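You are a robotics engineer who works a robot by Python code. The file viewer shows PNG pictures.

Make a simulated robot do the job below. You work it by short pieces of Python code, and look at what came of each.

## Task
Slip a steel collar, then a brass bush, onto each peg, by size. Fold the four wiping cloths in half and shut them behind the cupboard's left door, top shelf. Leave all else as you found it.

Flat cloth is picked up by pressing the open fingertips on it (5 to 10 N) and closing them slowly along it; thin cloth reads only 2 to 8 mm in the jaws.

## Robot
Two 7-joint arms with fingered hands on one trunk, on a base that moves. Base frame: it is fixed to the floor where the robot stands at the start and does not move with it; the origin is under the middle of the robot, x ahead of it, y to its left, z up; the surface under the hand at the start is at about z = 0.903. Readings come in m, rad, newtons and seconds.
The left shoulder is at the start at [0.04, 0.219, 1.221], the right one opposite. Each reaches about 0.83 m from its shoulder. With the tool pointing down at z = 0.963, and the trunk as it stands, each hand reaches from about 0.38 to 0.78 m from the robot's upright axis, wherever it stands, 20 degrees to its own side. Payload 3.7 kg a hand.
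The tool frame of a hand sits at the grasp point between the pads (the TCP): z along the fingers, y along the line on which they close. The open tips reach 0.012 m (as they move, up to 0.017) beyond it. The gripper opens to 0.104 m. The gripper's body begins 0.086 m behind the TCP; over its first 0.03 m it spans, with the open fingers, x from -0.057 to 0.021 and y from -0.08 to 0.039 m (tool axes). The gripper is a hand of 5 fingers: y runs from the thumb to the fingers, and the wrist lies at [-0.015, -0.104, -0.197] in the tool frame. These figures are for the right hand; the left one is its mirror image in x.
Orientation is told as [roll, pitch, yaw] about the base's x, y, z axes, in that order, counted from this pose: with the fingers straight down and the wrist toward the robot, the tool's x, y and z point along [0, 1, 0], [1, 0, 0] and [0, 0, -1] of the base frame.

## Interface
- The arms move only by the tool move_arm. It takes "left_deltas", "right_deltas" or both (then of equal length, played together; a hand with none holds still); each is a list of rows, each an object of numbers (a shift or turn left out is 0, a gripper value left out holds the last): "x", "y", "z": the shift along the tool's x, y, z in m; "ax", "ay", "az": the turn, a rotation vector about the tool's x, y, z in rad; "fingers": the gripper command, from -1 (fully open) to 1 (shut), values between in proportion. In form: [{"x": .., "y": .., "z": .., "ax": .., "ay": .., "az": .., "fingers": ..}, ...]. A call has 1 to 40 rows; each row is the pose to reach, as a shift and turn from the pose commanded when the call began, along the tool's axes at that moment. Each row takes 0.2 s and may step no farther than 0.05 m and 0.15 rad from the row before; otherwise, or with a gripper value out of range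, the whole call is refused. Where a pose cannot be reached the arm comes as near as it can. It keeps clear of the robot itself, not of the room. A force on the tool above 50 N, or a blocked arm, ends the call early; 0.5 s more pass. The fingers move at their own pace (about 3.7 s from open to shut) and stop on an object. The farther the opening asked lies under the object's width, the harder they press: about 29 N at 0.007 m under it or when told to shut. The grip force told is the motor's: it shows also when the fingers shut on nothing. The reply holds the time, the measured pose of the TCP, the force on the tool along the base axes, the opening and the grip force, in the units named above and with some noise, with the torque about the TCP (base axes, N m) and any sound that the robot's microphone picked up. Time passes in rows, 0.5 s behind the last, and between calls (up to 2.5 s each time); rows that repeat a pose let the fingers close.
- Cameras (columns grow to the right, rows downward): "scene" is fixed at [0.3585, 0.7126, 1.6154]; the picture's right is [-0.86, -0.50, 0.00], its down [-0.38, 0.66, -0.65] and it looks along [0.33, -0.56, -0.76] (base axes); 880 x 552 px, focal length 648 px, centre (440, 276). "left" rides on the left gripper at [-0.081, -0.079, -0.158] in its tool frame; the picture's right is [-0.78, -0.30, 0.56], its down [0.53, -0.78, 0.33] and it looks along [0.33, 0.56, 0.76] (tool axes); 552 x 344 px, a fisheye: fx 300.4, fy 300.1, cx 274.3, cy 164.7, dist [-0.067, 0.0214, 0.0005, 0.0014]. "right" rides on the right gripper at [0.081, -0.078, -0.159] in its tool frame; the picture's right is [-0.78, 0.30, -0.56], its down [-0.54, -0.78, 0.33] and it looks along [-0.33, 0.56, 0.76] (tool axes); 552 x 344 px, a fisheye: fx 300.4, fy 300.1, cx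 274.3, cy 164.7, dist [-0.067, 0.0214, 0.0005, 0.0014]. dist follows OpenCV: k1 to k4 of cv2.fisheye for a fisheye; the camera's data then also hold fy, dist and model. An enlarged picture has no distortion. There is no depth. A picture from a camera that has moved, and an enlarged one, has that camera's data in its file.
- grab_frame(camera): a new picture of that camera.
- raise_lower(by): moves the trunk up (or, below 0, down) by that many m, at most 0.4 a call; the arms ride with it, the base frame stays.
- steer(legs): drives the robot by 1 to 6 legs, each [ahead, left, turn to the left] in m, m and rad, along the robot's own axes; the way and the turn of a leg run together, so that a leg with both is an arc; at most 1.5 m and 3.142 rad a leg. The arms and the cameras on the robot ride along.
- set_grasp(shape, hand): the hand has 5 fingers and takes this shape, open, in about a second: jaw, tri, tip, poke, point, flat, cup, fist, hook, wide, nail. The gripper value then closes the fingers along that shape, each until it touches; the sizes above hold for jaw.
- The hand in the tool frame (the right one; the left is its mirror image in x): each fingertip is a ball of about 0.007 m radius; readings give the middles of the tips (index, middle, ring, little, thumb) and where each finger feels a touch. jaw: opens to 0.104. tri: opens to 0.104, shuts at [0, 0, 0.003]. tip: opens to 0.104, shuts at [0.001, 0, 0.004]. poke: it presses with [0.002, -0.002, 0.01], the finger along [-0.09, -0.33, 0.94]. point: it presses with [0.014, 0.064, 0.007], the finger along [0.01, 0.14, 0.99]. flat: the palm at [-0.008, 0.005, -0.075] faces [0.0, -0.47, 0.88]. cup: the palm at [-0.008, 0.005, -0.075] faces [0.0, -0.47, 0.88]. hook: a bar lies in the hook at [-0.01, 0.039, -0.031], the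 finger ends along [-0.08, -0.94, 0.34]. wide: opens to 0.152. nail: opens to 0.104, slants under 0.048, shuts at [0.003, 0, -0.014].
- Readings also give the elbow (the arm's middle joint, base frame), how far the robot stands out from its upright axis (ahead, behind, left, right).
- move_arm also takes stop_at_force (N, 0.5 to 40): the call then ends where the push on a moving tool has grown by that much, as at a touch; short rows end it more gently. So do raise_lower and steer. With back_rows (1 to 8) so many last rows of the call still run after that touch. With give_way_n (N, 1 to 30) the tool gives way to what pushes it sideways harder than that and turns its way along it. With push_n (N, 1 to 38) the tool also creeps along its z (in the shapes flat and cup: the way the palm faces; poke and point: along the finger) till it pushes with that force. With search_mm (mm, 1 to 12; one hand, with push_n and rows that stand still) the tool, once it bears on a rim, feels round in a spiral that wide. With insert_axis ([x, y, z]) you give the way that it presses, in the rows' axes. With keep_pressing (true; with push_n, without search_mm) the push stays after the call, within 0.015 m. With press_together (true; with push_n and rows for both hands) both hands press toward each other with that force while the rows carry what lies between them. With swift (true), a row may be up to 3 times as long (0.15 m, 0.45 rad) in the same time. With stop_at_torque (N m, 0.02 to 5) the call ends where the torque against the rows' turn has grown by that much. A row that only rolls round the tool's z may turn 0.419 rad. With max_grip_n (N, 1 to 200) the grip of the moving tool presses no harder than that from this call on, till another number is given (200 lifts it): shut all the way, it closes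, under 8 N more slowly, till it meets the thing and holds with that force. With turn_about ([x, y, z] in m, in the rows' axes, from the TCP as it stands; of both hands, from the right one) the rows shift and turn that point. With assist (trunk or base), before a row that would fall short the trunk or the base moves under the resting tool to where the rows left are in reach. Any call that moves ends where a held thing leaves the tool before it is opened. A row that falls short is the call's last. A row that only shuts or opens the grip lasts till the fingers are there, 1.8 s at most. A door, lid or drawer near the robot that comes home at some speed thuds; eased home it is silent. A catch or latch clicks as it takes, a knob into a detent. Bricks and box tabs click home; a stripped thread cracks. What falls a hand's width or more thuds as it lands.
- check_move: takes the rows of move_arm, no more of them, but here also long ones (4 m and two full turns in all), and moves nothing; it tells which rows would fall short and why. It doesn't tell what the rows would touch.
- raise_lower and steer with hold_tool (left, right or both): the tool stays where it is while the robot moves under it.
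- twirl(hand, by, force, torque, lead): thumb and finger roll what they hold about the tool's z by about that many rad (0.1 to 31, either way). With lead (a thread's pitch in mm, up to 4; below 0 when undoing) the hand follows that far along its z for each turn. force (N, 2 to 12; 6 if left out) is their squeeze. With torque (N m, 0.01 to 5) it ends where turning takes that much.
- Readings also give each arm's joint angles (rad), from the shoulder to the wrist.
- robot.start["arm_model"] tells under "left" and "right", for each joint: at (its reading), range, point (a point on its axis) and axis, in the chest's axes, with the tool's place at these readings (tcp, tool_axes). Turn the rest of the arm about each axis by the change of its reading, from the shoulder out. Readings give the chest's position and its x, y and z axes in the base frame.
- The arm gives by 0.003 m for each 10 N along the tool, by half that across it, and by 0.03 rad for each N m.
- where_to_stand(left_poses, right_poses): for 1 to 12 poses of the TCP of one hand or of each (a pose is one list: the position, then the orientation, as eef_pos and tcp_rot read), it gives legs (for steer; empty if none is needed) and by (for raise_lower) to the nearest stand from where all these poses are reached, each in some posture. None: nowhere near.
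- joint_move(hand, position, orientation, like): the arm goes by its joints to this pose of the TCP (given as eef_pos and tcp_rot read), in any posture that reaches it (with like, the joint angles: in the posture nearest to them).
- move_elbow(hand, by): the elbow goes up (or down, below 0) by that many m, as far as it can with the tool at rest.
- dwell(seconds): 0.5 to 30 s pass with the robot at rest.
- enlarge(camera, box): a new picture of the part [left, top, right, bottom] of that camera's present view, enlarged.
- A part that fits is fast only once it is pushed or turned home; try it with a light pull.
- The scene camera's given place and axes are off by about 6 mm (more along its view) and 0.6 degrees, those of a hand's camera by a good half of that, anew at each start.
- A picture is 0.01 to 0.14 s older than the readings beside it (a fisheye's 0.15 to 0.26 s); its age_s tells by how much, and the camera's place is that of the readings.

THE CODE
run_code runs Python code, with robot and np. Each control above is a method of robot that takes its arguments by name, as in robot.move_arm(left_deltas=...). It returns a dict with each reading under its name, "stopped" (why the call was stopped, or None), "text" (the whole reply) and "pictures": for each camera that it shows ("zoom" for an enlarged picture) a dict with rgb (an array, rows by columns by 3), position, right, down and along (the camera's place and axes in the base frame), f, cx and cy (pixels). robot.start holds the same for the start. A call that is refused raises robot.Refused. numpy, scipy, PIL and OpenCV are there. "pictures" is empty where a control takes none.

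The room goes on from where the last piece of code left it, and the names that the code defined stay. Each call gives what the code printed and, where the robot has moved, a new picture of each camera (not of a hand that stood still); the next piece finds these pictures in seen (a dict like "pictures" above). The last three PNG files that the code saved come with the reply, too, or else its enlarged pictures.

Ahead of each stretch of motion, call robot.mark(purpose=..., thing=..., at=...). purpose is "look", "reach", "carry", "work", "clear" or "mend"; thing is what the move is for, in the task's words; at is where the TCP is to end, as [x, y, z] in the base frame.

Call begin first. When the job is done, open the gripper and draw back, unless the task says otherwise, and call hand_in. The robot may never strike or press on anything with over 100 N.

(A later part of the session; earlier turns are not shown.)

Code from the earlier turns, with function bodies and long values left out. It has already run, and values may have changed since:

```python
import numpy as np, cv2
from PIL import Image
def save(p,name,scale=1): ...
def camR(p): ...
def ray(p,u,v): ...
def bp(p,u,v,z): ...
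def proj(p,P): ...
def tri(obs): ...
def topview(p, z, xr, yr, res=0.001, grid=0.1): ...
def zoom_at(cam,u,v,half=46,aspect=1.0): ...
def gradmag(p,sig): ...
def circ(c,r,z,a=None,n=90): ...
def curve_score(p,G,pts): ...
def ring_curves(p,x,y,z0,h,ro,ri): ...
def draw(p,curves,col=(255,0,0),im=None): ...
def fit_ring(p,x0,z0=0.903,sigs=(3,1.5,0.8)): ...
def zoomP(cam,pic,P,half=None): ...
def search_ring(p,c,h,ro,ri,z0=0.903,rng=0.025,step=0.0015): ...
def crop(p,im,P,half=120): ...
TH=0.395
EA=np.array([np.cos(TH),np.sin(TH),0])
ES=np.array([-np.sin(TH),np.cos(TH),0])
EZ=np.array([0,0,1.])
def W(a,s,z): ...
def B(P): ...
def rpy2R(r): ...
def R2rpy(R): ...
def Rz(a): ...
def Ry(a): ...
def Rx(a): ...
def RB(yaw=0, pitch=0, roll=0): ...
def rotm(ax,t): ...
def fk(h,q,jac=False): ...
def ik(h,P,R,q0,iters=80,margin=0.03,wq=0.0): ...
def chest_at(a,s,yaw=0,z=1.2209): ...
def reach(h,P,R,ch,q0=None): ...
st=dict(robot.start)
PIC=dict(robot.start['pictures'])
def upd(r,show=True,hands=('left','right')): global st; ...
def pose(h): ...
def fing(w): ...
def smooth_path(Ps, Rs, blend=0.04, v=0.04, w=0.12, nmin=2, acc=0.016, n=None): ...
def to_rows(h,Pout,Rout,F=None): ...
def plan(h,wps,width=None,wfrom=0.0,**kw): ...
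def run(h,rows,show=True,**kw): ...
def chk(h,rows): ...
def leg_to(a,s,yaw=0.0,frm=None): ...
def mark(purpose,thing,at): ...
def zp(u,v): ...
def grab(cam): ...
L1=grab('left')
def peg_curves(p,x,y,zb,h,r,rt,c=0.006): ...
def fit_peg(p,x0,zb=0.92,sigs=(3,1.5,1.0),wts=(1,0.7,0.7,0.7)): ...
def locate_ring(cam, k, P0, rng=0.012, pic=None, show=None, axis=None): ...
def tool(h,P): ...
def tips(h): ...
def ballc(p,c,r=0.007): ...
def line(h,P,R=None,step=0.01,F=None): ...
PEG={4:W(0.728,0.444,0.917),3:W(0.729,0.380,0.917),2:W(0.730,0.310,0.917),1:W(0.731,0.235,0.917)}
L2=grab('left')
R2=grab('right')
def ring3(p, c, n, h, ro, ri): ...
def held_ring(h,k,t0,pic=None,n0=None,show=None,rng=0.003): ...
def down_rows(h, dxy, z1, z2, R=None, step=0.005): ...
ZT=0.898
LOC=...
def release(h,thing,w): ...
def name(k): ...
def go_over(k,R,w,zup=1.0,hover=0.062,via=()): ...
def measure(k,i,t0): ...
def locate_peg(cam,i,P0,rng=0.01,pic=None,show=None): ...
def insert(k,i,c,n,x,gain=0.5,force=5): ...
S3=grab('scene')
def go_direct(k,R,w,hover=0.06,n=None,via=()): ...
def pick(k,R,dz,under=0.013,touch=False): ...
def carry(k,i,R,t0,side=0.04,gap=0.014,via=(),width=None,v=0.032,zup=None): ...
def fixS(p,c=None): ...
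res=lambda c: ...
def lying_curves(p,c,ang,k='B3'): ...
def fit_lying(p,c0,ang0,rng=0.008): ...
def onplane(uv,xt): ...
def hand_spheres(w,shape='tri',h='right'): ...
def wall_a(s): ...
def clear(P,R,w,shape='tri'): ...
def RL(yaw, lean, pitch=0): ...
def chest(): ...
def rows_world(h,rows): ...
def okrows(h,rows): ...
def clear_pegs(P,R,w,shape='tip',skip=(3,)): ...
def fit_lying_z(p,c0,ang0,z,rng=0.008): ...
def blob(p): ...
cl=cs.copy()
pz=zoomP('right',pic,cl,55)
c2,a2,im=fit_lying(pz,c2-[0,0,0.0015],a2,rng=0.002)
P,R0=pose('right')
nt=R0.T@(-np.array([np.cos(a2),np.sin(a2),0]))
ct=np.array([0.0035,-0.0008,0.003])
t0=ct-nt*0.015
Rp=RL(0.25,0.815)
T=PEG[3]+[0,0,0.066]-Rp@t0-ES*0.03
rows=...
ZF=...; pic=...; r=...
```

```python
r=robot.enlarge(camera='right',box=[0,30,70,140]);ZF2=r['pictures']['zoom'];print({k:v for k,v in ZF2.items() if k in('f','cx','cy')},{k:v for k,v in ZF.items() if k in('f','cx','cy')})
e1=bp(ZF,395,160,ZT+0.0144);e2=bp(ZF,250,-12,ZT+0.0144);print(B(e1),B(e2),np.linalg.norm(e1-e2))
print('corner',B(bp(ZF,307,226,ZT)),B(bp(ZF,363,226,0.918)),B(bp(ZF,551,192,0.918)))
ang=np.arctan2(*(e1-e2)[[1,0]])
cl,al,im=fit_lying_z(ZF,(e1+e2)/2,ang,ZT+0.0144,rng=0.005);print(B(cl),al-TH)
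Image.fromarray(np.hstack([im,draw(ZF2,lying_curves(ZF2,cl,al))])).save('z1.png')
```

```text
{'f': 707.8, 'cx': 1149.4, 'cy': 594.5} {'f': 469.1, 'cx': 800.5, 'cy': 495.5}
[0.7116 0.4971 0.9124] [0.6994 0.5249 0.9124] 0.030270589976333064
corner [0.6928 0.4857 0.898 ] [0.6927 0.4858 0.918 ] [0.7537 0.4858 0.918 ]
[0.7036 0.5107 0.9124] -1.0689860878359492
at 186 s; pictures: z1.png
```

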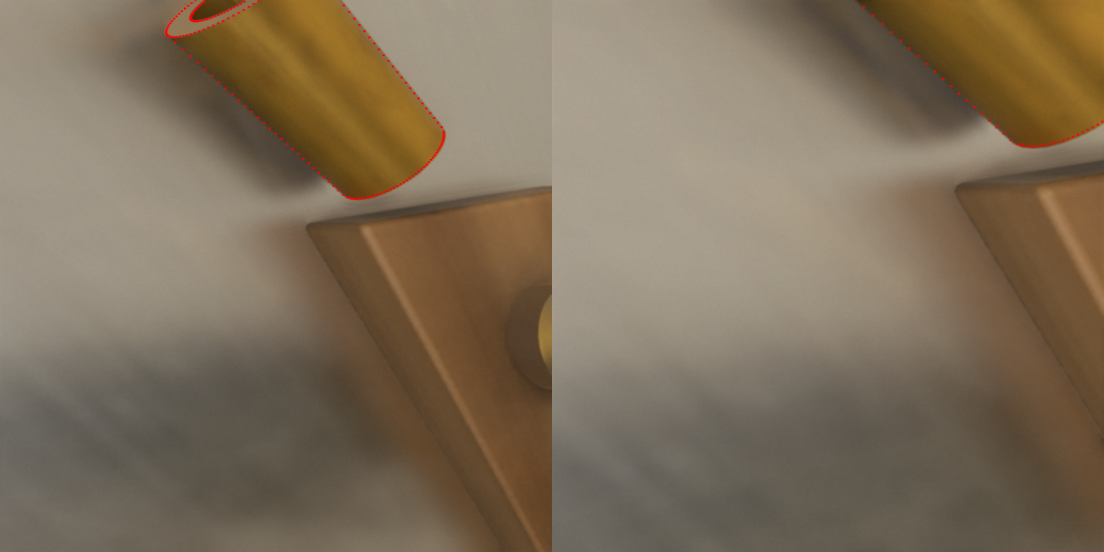

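```python
print('floor things',[B(bp(L2,*uv,0.0))[:2].round(2).tolist() for uv in ((243,290),(232,330),(190,262),(160,330))],'bench edge',[B(bp(L2,*uv,0.85))[:2].round(2).tolist() for uv in ((345,140),(260,122),(80,108))])
def clear_board(P,R,w,shape='tip'):
    S=hand_spheres(w,shape);Q=B(S[:,:3]@R.T+P)
    d=np.stack([np.maximum(np.abs(Q[:,0]-0.73)-0.039,0),np.maximum(np.abs(Q[:,1]-0.342)-0.144,0),np.maximum(Q[:,2]-0.918,0)],1)
    d=np.linalg.norm(d,axis=1)-S[:,3];return round(float(d.min()),4),int(d.argmin())
qn=np.array(st['right_joint angles']);yawG=al-TH+np.pi/2;print(yawG)
for s0 in (0.27,0.30):
    ch=chest_at(0.0725,s0,0.785)
    def rep(n_,P,R,w,shape):
        q,e,pts=reach('right',P,R,ch,qn);print(s0,n_,'ik %.4f'%e,q.round(2),'elb',B(pts[3]).round(2),clear_board(P,R,w,shape),clear_pegs(P,R,w,shape,skip=()))
    R=RL(yawG,0.8);rep('pick',cl-R@[0.001,0,0.0035],R,0.046,'tip')
    for D,yw in ((W(0.70,0.60,ZT),0.2),(W(0.66,0.58,ZT),0.0),(W(0.66,0.60,ZT),0.3)):
        R=RL(yw,-0.77);rep('stand',D+[0,0,0.015]-R@[0.001,0,0.0035],R,0.046,'tip')
        R=RB(0.7);rep(' tri',D+[0,0,0.022],R,0.048,'tri')
    rep('hover',PEG[3]+[0,0,0.086],RB(0.3),0.03,'tri')
```

```text
floor things [[-0.33, 1.53], [-0.58, 1.5], [-0.37, 2.01], [-0.99, 2.09]] bench edge [[0.28, 0.81], [0.29, 1.02], [0.29, 2.84]]
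0.5018102389589474
0.27 pick ik 0.0000 [ 0.8  -0.02 -0.36  1.04 -0.7  -1.54  0.22] elb [0.42 0.32 1.01] (0.0088, 4) ((0.0445, 4, 4), -0.0149)
0.27 stand ik 0.0000 [ 0.62 -0.12  0.37  1.34  0.15 -1.04  0.45] elb [0.37 0.3  0.98] (0.0243, 13) ((0.0216, 4, 21), -0.0117)
0.27  tri ik 0.0000 [ 0.86 -0.04  0.06  1.08 -0.11 -1.29  0.05] elb [0.43 0.33 1.03] (0.0819, 5) ((0.0916, 4, 23), -0.0095)
0.27 stand ik 0.0000 [ 0.43 -0.21  0.25  1.61 -0.09 -1.04  0.76] elb [0.32 0.29 0.95] (0.0124, 13) ((0.0252, 4, 20), -0.0117)
0.27  tri ik 0.0000 [ 0.72 -0.08  0.04  1.34 -0.13 -1.42  0.05] elb [0.4  0.32 1.  ] (0.0707, 20) ((0.0896, 4, 20), -0.0095)
0.27 stand ik 0.0000 [ 0.56 -0.17  0.37  1.45  0.2  -1.12  0.36] elb [0.35 0.3  0.97] (0.028, 13) ((0.0382, 4, 20), -0.0117)
0.27  tri ik 0.0000 [ 0.77 -0.1   0.03  1.25 -0.15 -1.38  0.08] elb [0.4  0.33 1.01] (0.0874, 20) ((0.1084, 4, 20), -0.0095)
0.27 hover ik 0.0000 [ 0.69  0.13  0.29  1.74 -0.18 -1.79  0.05] elb [0.44 0.26 0.99] (0.0745, 0) ((0.0274, 3, 4), 0.0745)
0.3 pick ik 0.0000 [ 0.71  0.04 -0.34  1.2  -0.69 -1.58  0.16] elb [0.42 0.32 0.99] (0.0088, 4) ((0.0445, 4, 4), -0.0149)
0.3 stand ik 0.0000 [ 0.57 -0.11  0.4   1.43  0.2  -1.1   0.41] elb [0.37 0.32 0.96] (0.0243, 13) ((0.0216, 4, 21), -0.0117)
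0.3  tri ik 0.0000 [ 0.79 -0.02  0.08  1.22 -0.08 -1.36  0.01] elb [0.42 0.34 1.01] (0.0819, 5) ((0.0916, 4, 23), -0.0095)
0.3 stand ik 0.0000 [ 0.38 -0.19  0.29  1.7  -0.04 -1.09  0.71] elb [0.31 0.31 0.94] (0.0124, 13) ((0.0252, 4, 20), -0.0117)
0.3  tri ik 0.0000 [ 0.66 -0.05  0.07  1.46 -0.1  -1.47  0.01] elb [0.39 0.33 0.98] (0.0707, 20) ((0.0896, 4, 20), -0.0095)
0.3 stand ik 0.0000 [ 0.51 -0.16  0.41  1.54  0.24 -1.18  0.32] elb [0.35 0.32 0.96] (0.028, 13) ((0.0382, 4, 20), -0.0117)
0.3  tri ik 0.0000 [ 0.7  -0.07  0.05  1.38 -0.12 -1.43  0.04] elb [0.4  0.34 0.99] (0.0874, 20) ((0.1084, 4, 20), -0.0095)
0.3 hover ik 0.0000 [ 0.65  0.17  0.35  1.8  -0.14 -1.82  0.  ] elb [0.44 0.27 0.99] (0.0745, 0) ((0.0274, 3, 4), 0.0745)
at 186 s; pictures: none, as the robot has not moved
```

```python
mark('mend','brass bush',cl)
r=upd(robot.steer(legs=[leg_to(0.07,0.24,0.785)]),hands=('right',))
RG=RL(yawG,0.8);P,R0=pose('right');T=cl-RG@[0.001,0,0.0035]
rows=plan('right',[(np.r_[T[:2],0.995],RG),(T+[0,0,0.032],RG)],width=0.046,blend=0.02,v=0.025,acc=0.008);okrows('right',rows)
print([clear_pegs(p,r,0.046,skip=())[0][0] for p,r in rows_world('right',rows)])
r=run('right',rows)
pic=grab('right');pz=zoomP('right',pic,cl,55)
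c2,a2,im=fit_lying(pz,cl,al,rng=0.008);print('lying',B(c2),a2-TH,tool('right',c2),st['right_fingertips']);Image.fromarray(im).save('z1.png')
```

```text
t 187.9 stopped: stopped in leg 1: the held thing left the tool; the commanded pose is now the measured one | base [0.0726 0.172  0.785 ] chest z 1.2205
  right B [0.7276 0.3546 1.0045] rpy [-0.816  0.002  0.251] F [0.1, -0.7, -0.4] w 0.0172 gf 0.0 elb [0.45  0.223 1.043]
  > stops so far: 1
  > stopped in leg 1: the held thing left the tool; the commanded pose is now the measured one
Traceback (most recent call last):
  File "code61", line 5, in <module>
    rows=plan('right',[(np.r_[T[:2],0.995],RG),(T+[0,0,0.032],RG)],width=0.046,blend=0.02,v=0.025,acc=0.008);okrows('right',rows)
                                                                                                             ~~~~~~^^^^^^^^^^^^^^
  File "code45", line 7, in okrows
    assert t.startswith('every row'),robot.check_move(**{h+'_deltas':rows})['text']
           ~~~~~~~~~~~~^^^^^^^^^^^^^
AssertionError: right hand would fall short: row 11, 12 (row 11: joint 4 at its end (1 is at the shoulder); short by 0.011 m and 0.0 rad; the last pose is in reach with the trunk moved by -0.05 m; with assist the robot looks for a place from which the rows are in reach)
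right fingertips at the last pose, as now bent (base frame): [[0.464, 0.751, 0.945], [0.429, 0.755, 0.987], [0.43, 0.75, 1.004], [0.433, 0.747, 1.017], [0.444, 0.727, 0.945]]
at 188 s; pictures: scene
```

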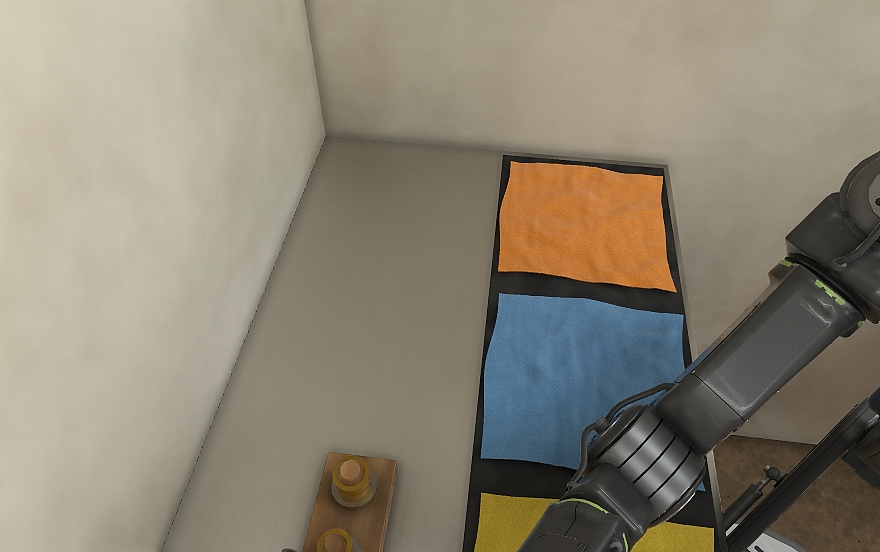

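```python
r=run('right',[dict(fingers=fing(0.046))],show=False)
r=upd(robot.steer(legs=[leg_to(0.07,0.24,0.785)]),hands=('right',));assert not r['stopped']
RG=RL(yawG,0.8);P,R0=pose('right');T=cl-RG@[0.001,0,0.0035]
rows=plan('right',[(np.r_[T[:2],0.995],RG),(T+[0,0,0.032],RG)],blend=0.02,v=0.025,acc=0.008);okrows('right',rows)
print([clear_pegs(p,r,0.046,skip=())[0][0] for p,r in rows_world('right',rows)])
r=run('right',rows)
pic=grab('right');pz=zoomP('right',pic,cl,55)
c2,a2,im=fit_lying(pz,cl,al,rng=0.008);print('lying',B(c2),a2-TH,tool('right',c2),st['right_fingertips']);Image.fromarray(im).save('z1.png')
```

```text
t 191.1 stopped: None | base [0.0749 0.2436 0.785 ] chest z 1.2202
  right B [0.7263 0.4237 1.004 ] rpy [-0.818  0.002  0.253] F [0.1, -0.9, -1.1] w 0.0437 gf 0.0 elb [0.449 0.291 1.042]
  > stops so far: 1
[0.0306, 0.0262, 0.026, 0.0382, 0.0503, 0.0518, 0.0495, 0.0476, 0.0465]
t 193.3 stopped: None | base [0.0749 0.2433 0.783 ] chest z 1.2201
  right B [0.7025 0.5108 0.9483] rpy [-0.796  0.     0.504] F [0.1, -0.9, -0.6] w 0.0437 gf 0.1 elb [0.433 0.307 1.043]
  > right joints allow a turn about the tool's z of: [0.698, -1.222]
  > stops so far: 1
lying [0.7012 0.5118 0.9129] -1.0663967246788257 [ 0.0264 -0.0007  0.0237] [[0.0003, 0.0308, 0.0037], [-0.0095, -0.0034, -0.0472], [-0.0245, -0.0067, -0.0554], [-0.0371, -0.0077, -0.0619], [0.0003, -0.0297, 0.0029]]
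at 193 s; pictures: scene, right, left, z1.png
```

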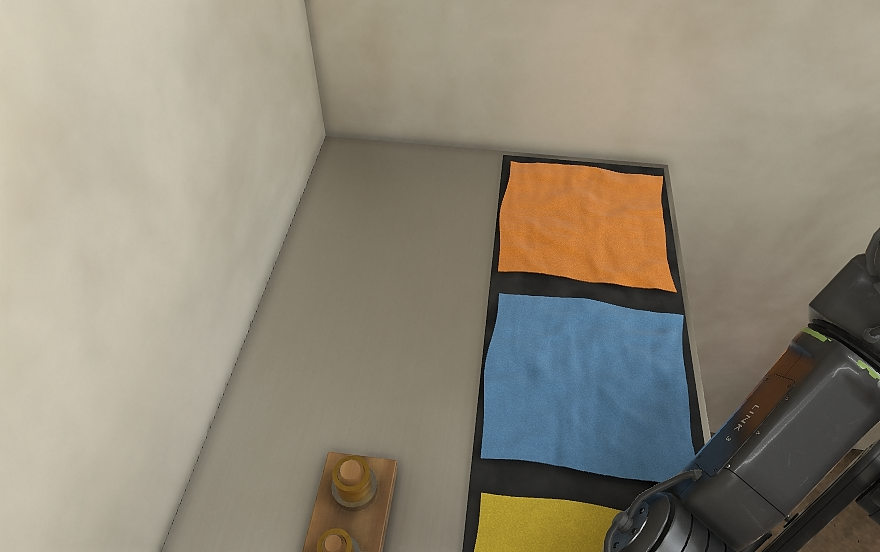

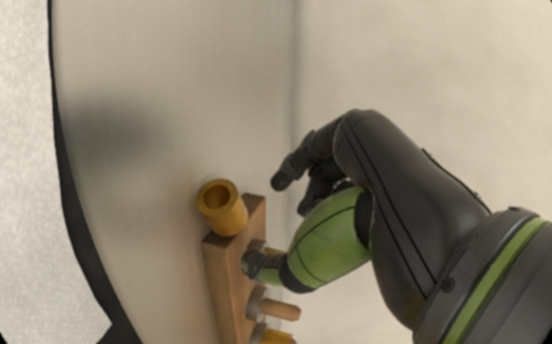

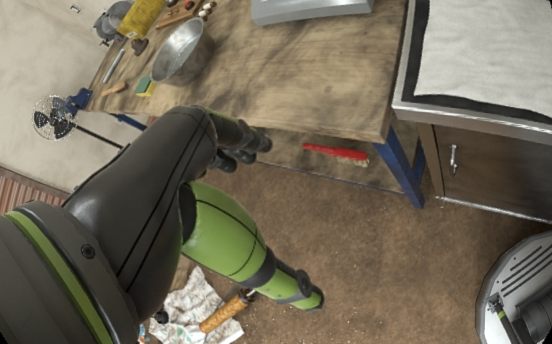

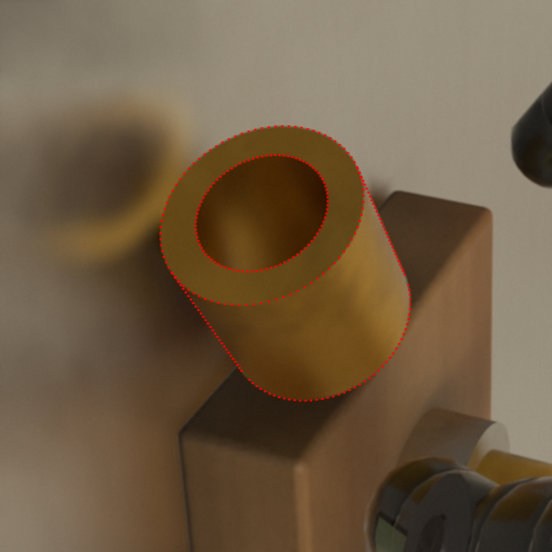

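```python
cl=c2.copy();al=a2;RG=RL(al-TH+np.pi/2,0.8);T=cl-RG@[0.0017,0.0005,0.0035]
rows=plan('right',[(T+[0,0,0.025],RG),(T,RG)],v=0.015,acc=0.008,blend=0.008);okrows('right',rows)
r=run('right',rows)
pic=grab('right');pz=zoomP('right',pic,cl,60)
c2,a2,im=fit_lying(pz,cl,al,rng=0.003);print('lying',B(c2),a2-TH,tool('right',c2),st['right_fingertips'])
T5=tips('right');bias=pose('right')[1]@[0.0014,0.0006,0.0002]
im=draw(pz,[ballc(pz,T5[0]+bias),ballc(pz,T5[4]+bias,0.008),np.linspace(T5[0]+bias,T5[4]+bias,40),np.array([c2])],(0,255,0),im);Image.fromarray(im).save('z1.png')
print('bush above the pinch line by',c2[2]-((T5[0]+T5[4])/2+bias)[2])
```

```text
t 194.6 stopped: None | base [0.0749 0.2433 0.783 ] chest z 1.2201
  right B [0.7003 0.513  0.9157] rpy [-0.798 -0.     0.502] F [0.2, -0.9, -0.6] w 0.0437 gf 0.1 elb [0.426 0.308 1.037]
  > right joints allow a turn about the tool's z of: [0.524, -1.222]
  > stops so far: 1
lying [0.7026 0.512  0.911 ] -1.0670084418594608 [0.002  0.0015 0.0046] [[0.0003, 0.0308, 0.0037], [-0.0095, -0.0034, -0.0472], [-0.0245, -0.0067, -0.0554], [-0.0371, -0.0077, -0.0619], [0.0003, -0.0297, 0.0029]]
bush above the pinch line by -0.0010037690673934119
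at 195 s; pictures: scene, right, z1.png
```

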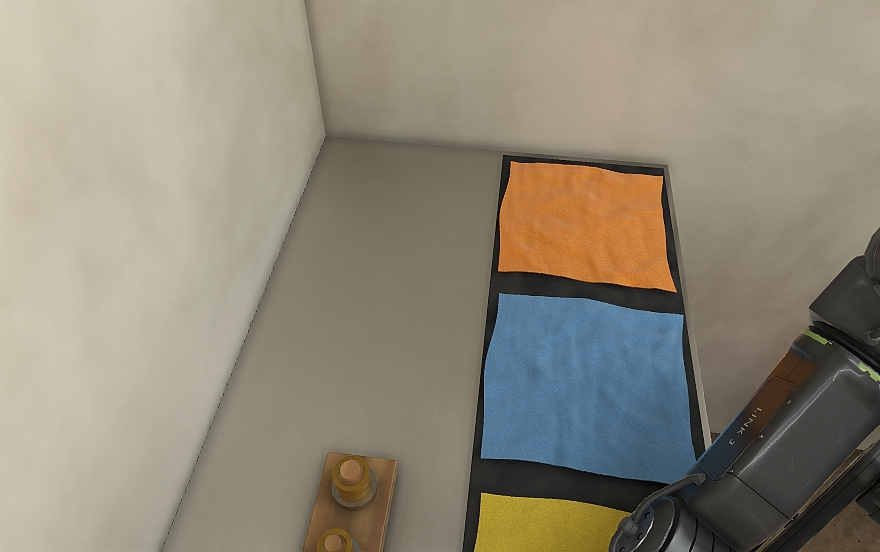

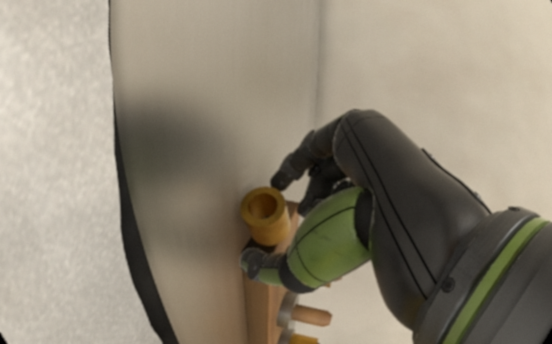

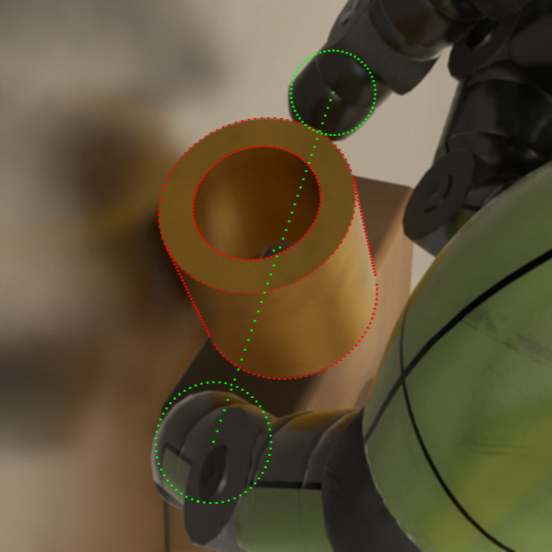

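```python
P,R0=pose('right');u=np.array([np.cos(a2),np.sin(a2),0]);nt=R0.T@(-u);ct=np.array([0.0015,0.0,0.004])
RU=RL(0.3,-0.77);print('axis then',B(RU@nt));D=W(0.67,0.60,0.897)
TU=D+[0,0,0.015]-RU@ct
dn=R0.T@[0,0,-0.0006];row=dict(x=dn[0],y=dn[1],z=dn[2],fingers=fing(0.0205))
wps=[(P+W(-0.006,0.012,0.014),R0),(TU+[0,0,0.014],RL(0.33,-0.55)),(TU+[0,0,0.005],RU)]
rows=plan('right',wps,blend=0.012,v=0.036,w=0.135,acc=0.018);okrows('right',rows)
q=np.array(st['right_joint angles'])
for p_,r_ in rows_world('right',rows):
    q,e,pts=reach('right',p_,r_,chest(),q);print(B(p_),clear_board(p_,r_,0.026),clear_pegs(p_,r_,0.026,skip=())[0][0],round(clear(p_,r_,0.026,'tip')[2],3),B(pts[3]).round(2))
```

```text
axis then [-0.0025  0.0021  1.    ]
[0.6978 0.518  0.9216] (0.0142, 4) 0.0498 0.011 [0.43 0.32 1.04]
[0.6935 0.5276 0.9296] (0.0261, 4) 0.0602 0.019 [0.42 0.32 1.05]
[0.6913 0.5343 0.9295] (0.0334, 4) 0.0675 0.019 [0.43 0.32 1.04]
[0.6891 0.541  0.9293] (0.0408, 4) 0.0714 0.019 [0.43 0.31 1.04]
[0.6869 0.5478 0.9291] (0.0484, 4) 0.0697 0.019 [0.42 0.31 1.03]
[0.6847 0.5545 0.9289] (0.0561, 4) 0.0681 0.019 [0.42 0.3  1.03]
[0.6826 0.5612 0.9287] (0.0638, 4) 0.0669 0.019 [0.42 0.3  1.02]
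[0.6804 0.5679 0.9286] (0.0622, 19) 0.0665 0.018 [0.42 0.29 1.02]
[0.6782 0.5747 0.9284] (0.0588, 19) 0.0672 0.018 [0.41 0.29 1.01]
[0.676  0.5814 0.9282] (0.0559, 19) 0.0654 0.018 [0.41 0.29 1.  ]
[0.6738 0.5881 0.928 ] (0.0538, 19) 0.0606 0.019 [0.4  0.28 1.  ]
[0.6716 0.5948 0.9278] (0.0529, 19) 0.0552 0.019 [0.4  0.28 0.99]
[0.6711 0.5963 0.9238] (0.0444, 13) 0.043 0.015 [0.39 0.27 0.98]
[0.6711 0.5963 0.9201] (0.0334, 13) 0.0355 0.011 [0.38 0.27 0.97]
[0.6711 0.5963 0.9188] (0.03, 13) 0.0338 0.01 [0.38 0.27 0.97]
at 195 s; pictures: scene
```

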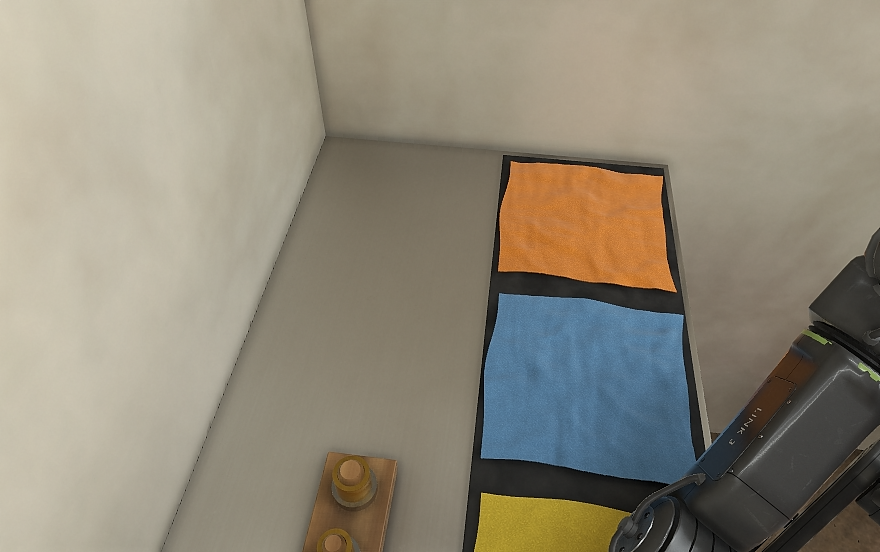

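```python
for (a_,s_,yw) in ((0.70,0.61,0.3),(0.72,0.61,0.3),(0.72,0.61,0.5),(0.70,0.61,0.6),(0.69,0.61,0.7),(0.74,0.60,0.6)):
    RU=RL(yw,-0.77);D=W(a_,s_,0.897);TU=D+[0,0,0.015]-RU@ct
    rows=plan('right',[(P+W(-0.006,0.012,0.014),R0),(TU+[0,0,0.014],RL(yw,-0.55)),(TU,RU)],blend=0.012,v=0.036,w=0.135,acc=0.018)
    q=np.array(st['right_joint angles'])
    for p_,r_ in rows_world('right',rows): q,e,pts=reach('right',p_,r_,chest(),q)
    q2,e2,_=reach('right',D+[0,0,0.022],RB(0.8),chest(),q)
    print(a_,s_,yw,clear_board(p_,r_,0.046),clear_pegs(p_,r_,0.046,skip=())[0],B(pts[3]).round(3),q.round(2),'tri %.4f'%e2,q2[3].round(2))
```

```text
0.7 0.61 0.3 (0.0319, 21) (0.0264, 4, 21) [0.406 0.272 0.991] [ 0.7  -0.02  0.22  1.14  0.29 -0.97  0.46] tri 0.0000 0.86
0.72 0.61 0.3 (0.0308, 22) (0.018, 4, 8) [0.422 0.274 1.004] [ 0.76  0.01  0.24  1.04  0.32 -0.93  0.42] tri 0.0000 0.72
0.72 0.61 0.5 (0.0308, 22) (0.006, 4, 8) [0.448 0.278 1.03 ] [ 0.87  0.05  0.31  0.84  0.5  -1.    0.11] tri 0.0000 0.72
0.7 0.61 0.6 (0.0308, 22) (0.0075, 4, 8) [0.446 0.279 1.028] [ 0.86  0.05  0.32  0.86  0.55 -1.08  0.02] tri 0.0002 0.86
0.69 0.61 0.7 (0.0308, 22) (0.0071, 4, 8) [0.453 0.281 1.038] [ 0.9   0.06  0.34  0.79  0.59 -1.13 -0.08] tri 0.0000 0.92
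0.74 0.6 0.6 (0.0308, 22) (0.0064, 4, 8) [0.483 0.276 1.071] [ 1.02  0.13  0.36  0.54  0.6  -0.99 -0.12] tri 0.0000 0.63
at 195 s; pictures: none, as the robot has not moved
```

```python
RU=RL(0.37,-0.77);D=W(0.70,0.615,0.897);TU=D+[0,0,0.015]-RU@ct
mark('mend','brass bush',TU)
r=run('right',[row]*5,show=True);assert st['right_gripper_force']>4
P,R0=pose('right')
rows=plan('right',[(P+W(-0.006,0.012,0.014),R0),(TU+[0,0,0.013],RL(0.39,-0.55)),(TU+[0,0,0.003],RU)],blend=0.012,v=0.036,w=0.135,acc=0.018)
r=run('right',rows);assert not r['stopped']
r=run('right',line('right',TU-[0,0,0.004],RU,0.003),stop_at_force=2.5)
c,n,im=held_ring('right','B3',ct-nt*0.015,show='z1.png',rng=0.005);print(B(c),tool('right',c),B(n))
```

```text
t 196.7 stopped: None | base [0.0749 0.2433 0.783 ] chest z 1.2201
  right B [0.7011 0.5127 0.9156] rpy [-0.796  0.     0.502] F [0.1, -0.9, -0.5] w 0.0242 gf 14.0 elb [0.427 0.307 1.037]
  > right_touch: [[-0.0006, 0.0139, 0.0031], -, -, -, [0.0004, -0.0135, 0.0026]]
  > right joints allow a turn about the tool's z of: [0.524, -1.222]
  > stops so far: 1
t 200.2 stopped: None | base [0.0749 0.2433 0.783 ] chest z 1.2208
  right B [0.7009 0.6113 0.9173] rpy [ 0.761 -0.003  0.368] F [0.0, 0.0, 1.0] w 0.0242 gf 15.4 elb [0.454 0.226 1.002]
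  > right_touch: [[-0.0003, 0.0145, 0.0039], -, -, -, [0.0011, -0.0139, 0.0034]]
  > right joints allow a turn about the tool's z of: [1.222, -1.047]
  > stops so far: 1
t 201.2 stopped: stopped in row 3 (right hand): the force on the tool changed by as much as was asked; the commanded pose now lies on the row's line, as far along as the tool got | base [0.0749 0.2433 0.783 ] chest z 1.2208
  right B [0.7015 0.6115 0.9174] rpy [ 0.77  -0.007  0.37 ] F [0.0, 0.0, 1.7] w 0.0234 gf 14.7 elb [0.454 0.226 1.002]
  > right_touch: [[-0.0002, 0.0137, 0.004], -, -, -, [0.0005, -0.0144, 0.0032]]
  > right joints allow a turn about the tool's z of: [1.222, -1.047]
  > stops so far: 1
  > stopped in row 3 (right hand): the force on the tool changed by as much as was asked; the commanded pose now lies on the row's line, as far along as the tool got
[0.7003 0.613  0.901 ] [-0.0101 -0.0007  0.0131] [0.0023 0.02   0.9998]
at 201 s; pictures: scene, right, z1.png
```

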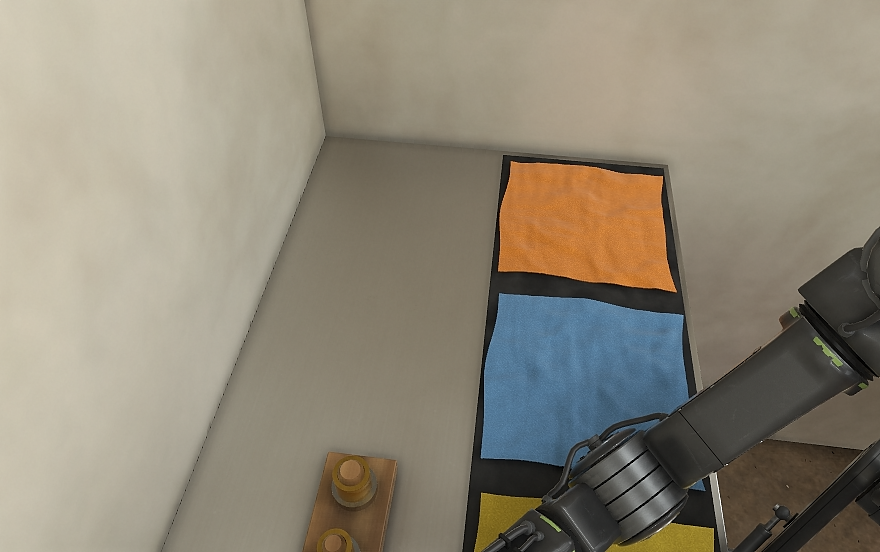

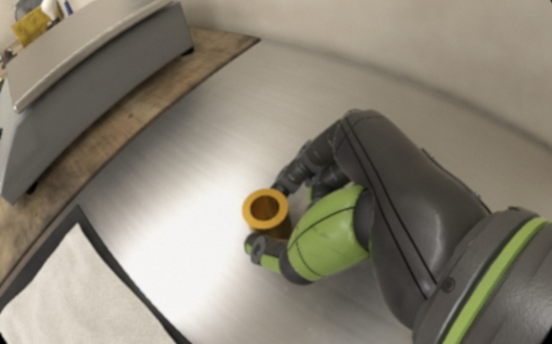

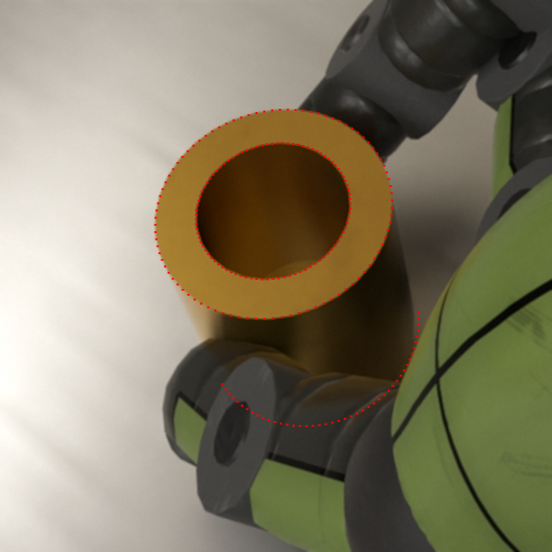

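```python
LOC['B3']=np.r_[c[:2],0.900];P,R0=pose('right')
rows=[dict(fingers=fing(0.03)),dict(fingers=fing(0.048))]+plan('right',[(P+[0,0,0.03],R0),(LOC['B3']+[0,0,0.07],RB(0.65))],blend=0.02,v=0.03,acc=0.01);okrows('right',rows)
r=run('right',rows)
r=upd(robot.set_grasp(shape='tri',hand='right'),show=False)
xx,p,im=locate_ring('right','B3',LOC['B3'],rng=0.008,show='z1.png');print(B(xx),tool('right',xx));LOC['B3']=xx
```

```text
t 205.0 stopped: None | base [0.0749 0.2433 0.783 ] chest z 1.2208
  right B [0.6998 0.6126 0.9689] rpy [0.    0.003 0.651] F [0.2, -0.1, -0.2] w 0.048 gf 0.0 elb [0.485 0.288 1.092]
  > right joints allow a turn about the tool's z of: [0.698, -0.873]
  > stops so far: 1
[0.7012 0.6127 0.8985] [-0.0011  0.0007  0.0714]
at 207 s; pictures: scene, right, z1.png
```

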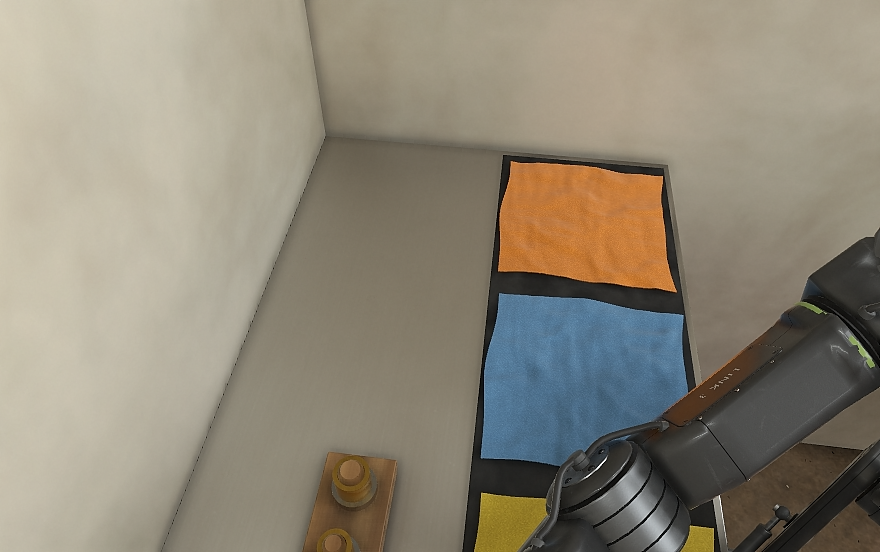

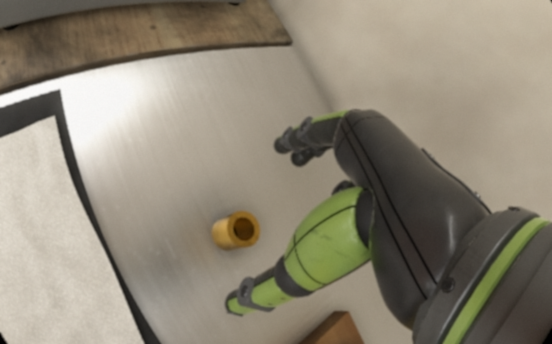

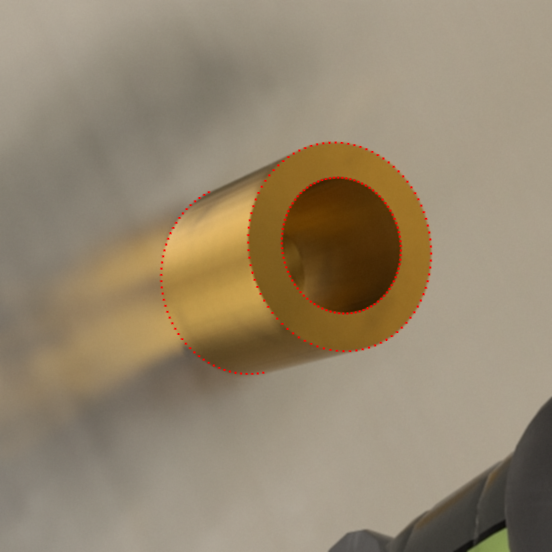

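```python
C=LOC['B3'];R=RB(0.65);T=C-R@[0.0012,0.0005,0]+[0,0,0.021]
mark('reach','brass bush',T)
r=run('right',plan('right',[(T,R)],width=0.044,n=9),show=False)
r=run('right',[dict(fingers=fing(0.0287-0.0145))]*2);print(st['right_fingertips']);assert st['right_gripper_force']>10
t0=tool('right',C);Rp=RB(0.35);P,R0=pose('right');T=PEG[3]+[0,0,0.066]-Rp@t0
mark('carry','brass bush',PEG[3]+[0,0,0.012]-Rp@t0)
rows=plan('right',[(P+W(0,-0.01,0.04),R0),(W(0.715,0.52,T[2]),RB(0.5)),(T,Rp)],blend=0.03,v=0.03,acc=0.008);okrows('right',rows)
r=run('right',rows);assert not r['stopped']
c,n,x=measure('B3',3,t0)
```

```text
t 210.7 stopped: None | base [0.0749 0.2433 0.783 ] chest z 1.2208
  right B [0.7007 0.611  0.9189] rpy [0.002 0.003 0.65 ] F [0.0, -0.1, -0.2] w 0.0187 gf 22.9 elb [0.478 0.284 1.074]
  > right_touch: [[0.0081, 0.0121, 0.004], [-0.0081, 0.0145, 0.0037], -, -, [0.0014, -0.0137, 0.0019]]
  > right joints allow a turn about the tool's z of: [0.698, -0.873]
  > stops so far: 1
[[0.0101, 0.0161, 0.0035], [-0.01, 0.0167, 0.004], [-0.0251, -0.007, -0.0628], [-0.0368, -0.0084, -0.069], [0.0005, -0.0163, 0.0028]]
t 214.5 stopped: None | base [0.0749 0.2433 0.783 ] chest z 1.2211
  right B [0.726  0.3793 1.0054] rpy [-0.004  0.     0.35 ] F [0.3, 0.0, -1.1] w 0.0199 gf 21.4 elb [0.512 0.117 1.038]
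  > right_touch: [[0.0069, 0.012, 0.004], [-0.0074, 0.0132, 0.0027], -, -, [0.0011, -0.0125, 0.0033]]
  > right joints allow a turn about the tool's z of: [0.698, -2.094]
  > stops so far: 1
ring [0.7267 0.3797 0.9851] [0.0001 0.0008 0.0203] axis [0.0222 0.0217 0.9995]
peg [0.7282 0.3818 0.9166] was [0.727  0.3805 0.918 ] diff [ 0.0015  0.0021 -0.0685]
at 214 s; pictures: scene, right, z1.png
```

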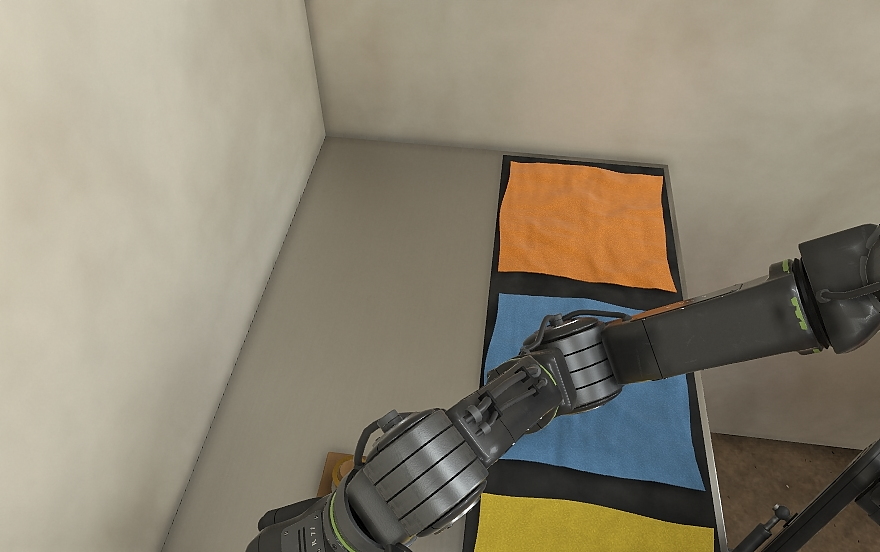

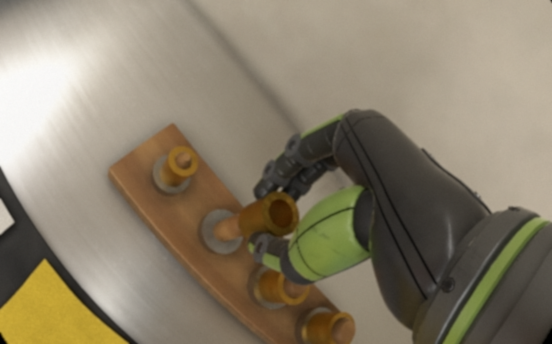

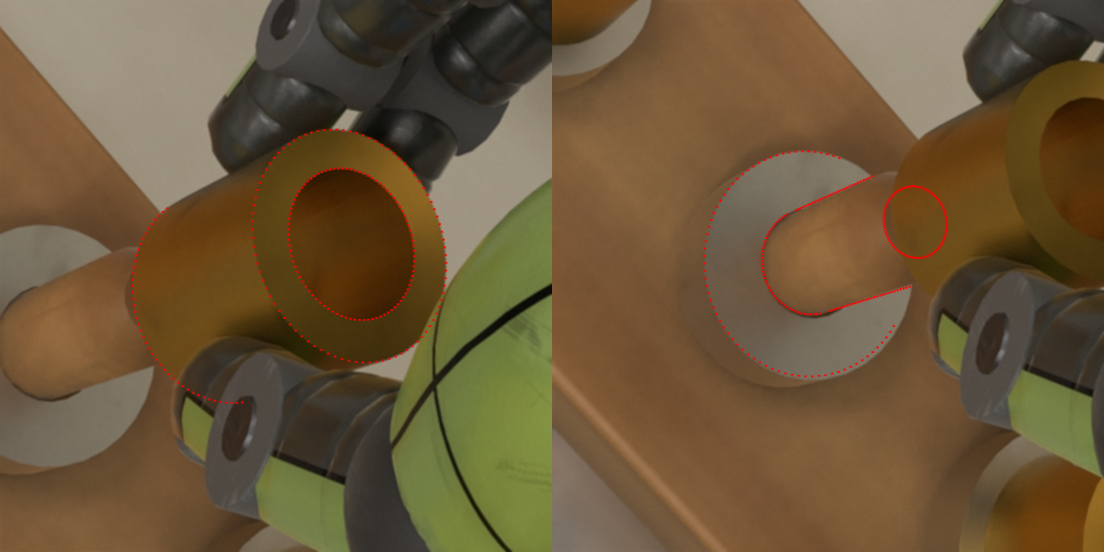

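```python
o=PIC['right']['position'];x2=o+(x-o)*(0.918-o[2])/(x[2]-o[2]);print(B(x2))
left=insert('B3',3,c,n,x2,gain=0.7,force=8)
```

```text
[0.7277 0.3821 0.918 ]
t 217.5 stopped: None | base [0.0749 0.2433 0.783 ] chest z 1.2211
  right B [0.7264 0.3824 0.9512] rpy [ 0.007 -0.026  0.348] F [-0.6, 0.0, 5.2] w 0.0199 gf 24.0 elb [0.493 0.104 1.014]
  > right_touch: [[0.0071, 0.0117, 0.0031], [-0.0077, 0.0129, 0.0024], -, -, [0.0, -0.0132, 0.0019]]
  > right joints allow a turn about the tool's z of: [2.094, -2.094]
  > stops so far: 1
above the seat by 0.9 mm
at 218 s; pictures: scene, right, z2.png
```

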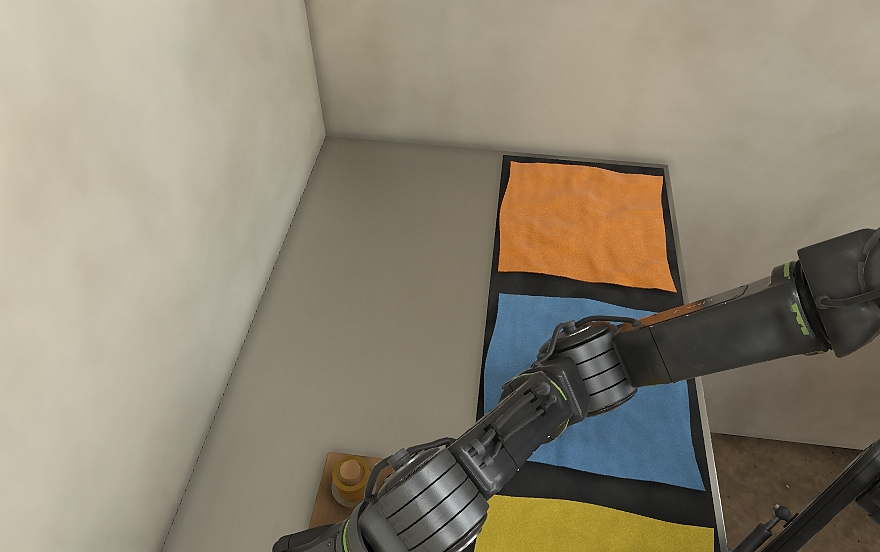

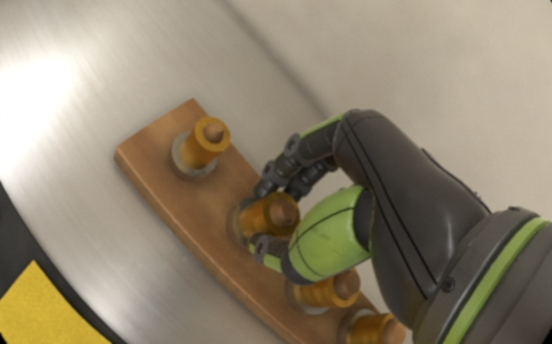

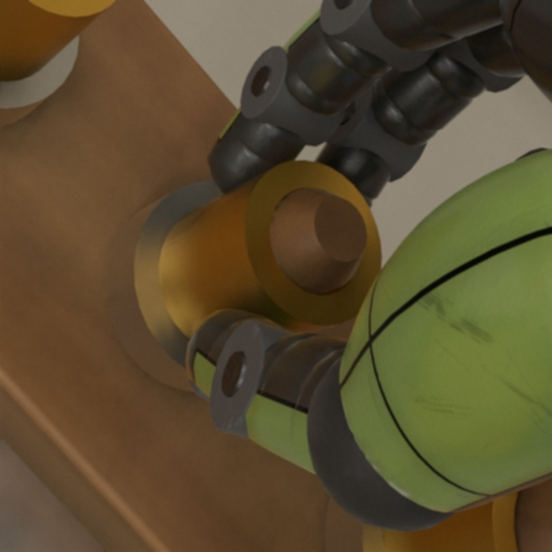

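```python
L3=grab('left')
ZE=robot.enlarge(camera='left',box=[400,95,552,247])['pictures']['zoom'];save(ZE,'z1.png',1.6)
def topB(p,z,ar,sr,res=0.001,grid=0.05):
    aa=np.arange(ar[1],ar[0],-res); ss=np.arange(sr[1],sr[0],-res)
    A,S_=np.meshgrid(aa,ss,indexing='ij'); P=A[...,None]*EA+S_[...,None]*ES+z*EZ
    uv=proj(p,P).astype(np.float32); im=cv2.remap(p['rgb'],uv[...,0],uv[...,1],cv2.INTER_CUBIC).copy()
    if grid:
        ov=im.copy()
        for a in np.arange(np.ceil(ar[0]/grid)*grid,ar[1],grid):
            i=int(round((ar[1]-a)/res)); cv2.line(ov,(0,i),(im.shape[1],i),(255,0,255),1); cv2.putText(im,'%.2f'%a,(2,i-2),0,0.4,(255,0,0),1);cv2.putText(ov,'%.2f'%a,(2,i-2),0,0.4,(255,0,0),1)
        for s in np.arange(np.ceil(sr[0]/grid)*grid,sr[1],grid):
            j=int(round((sr[1]-s)/res)); cv2.line(ov,(j,0),(j,im.shape[0]),(255,0,255),1); cv2.putText(im,'%.2f'%s,(j+2,12),0,0.4,(255,0,0),1);cv2.putText(ov,'%.2f'%s,(j+2,12),0,0.4,(255,0,0),1)
        im=(0.65*im+0.35*ov).astype(np.uint8)
    return im
ims=[topB(p,0.902,(0.30,0.65),(-0.43,0.82)) for p in (fixS(S3),L1,R2)]
Image.fromarray(np.vstack(ims)).save('z2.png')
```

```text
at 218 s; pictures: z1.png, z2.png
```

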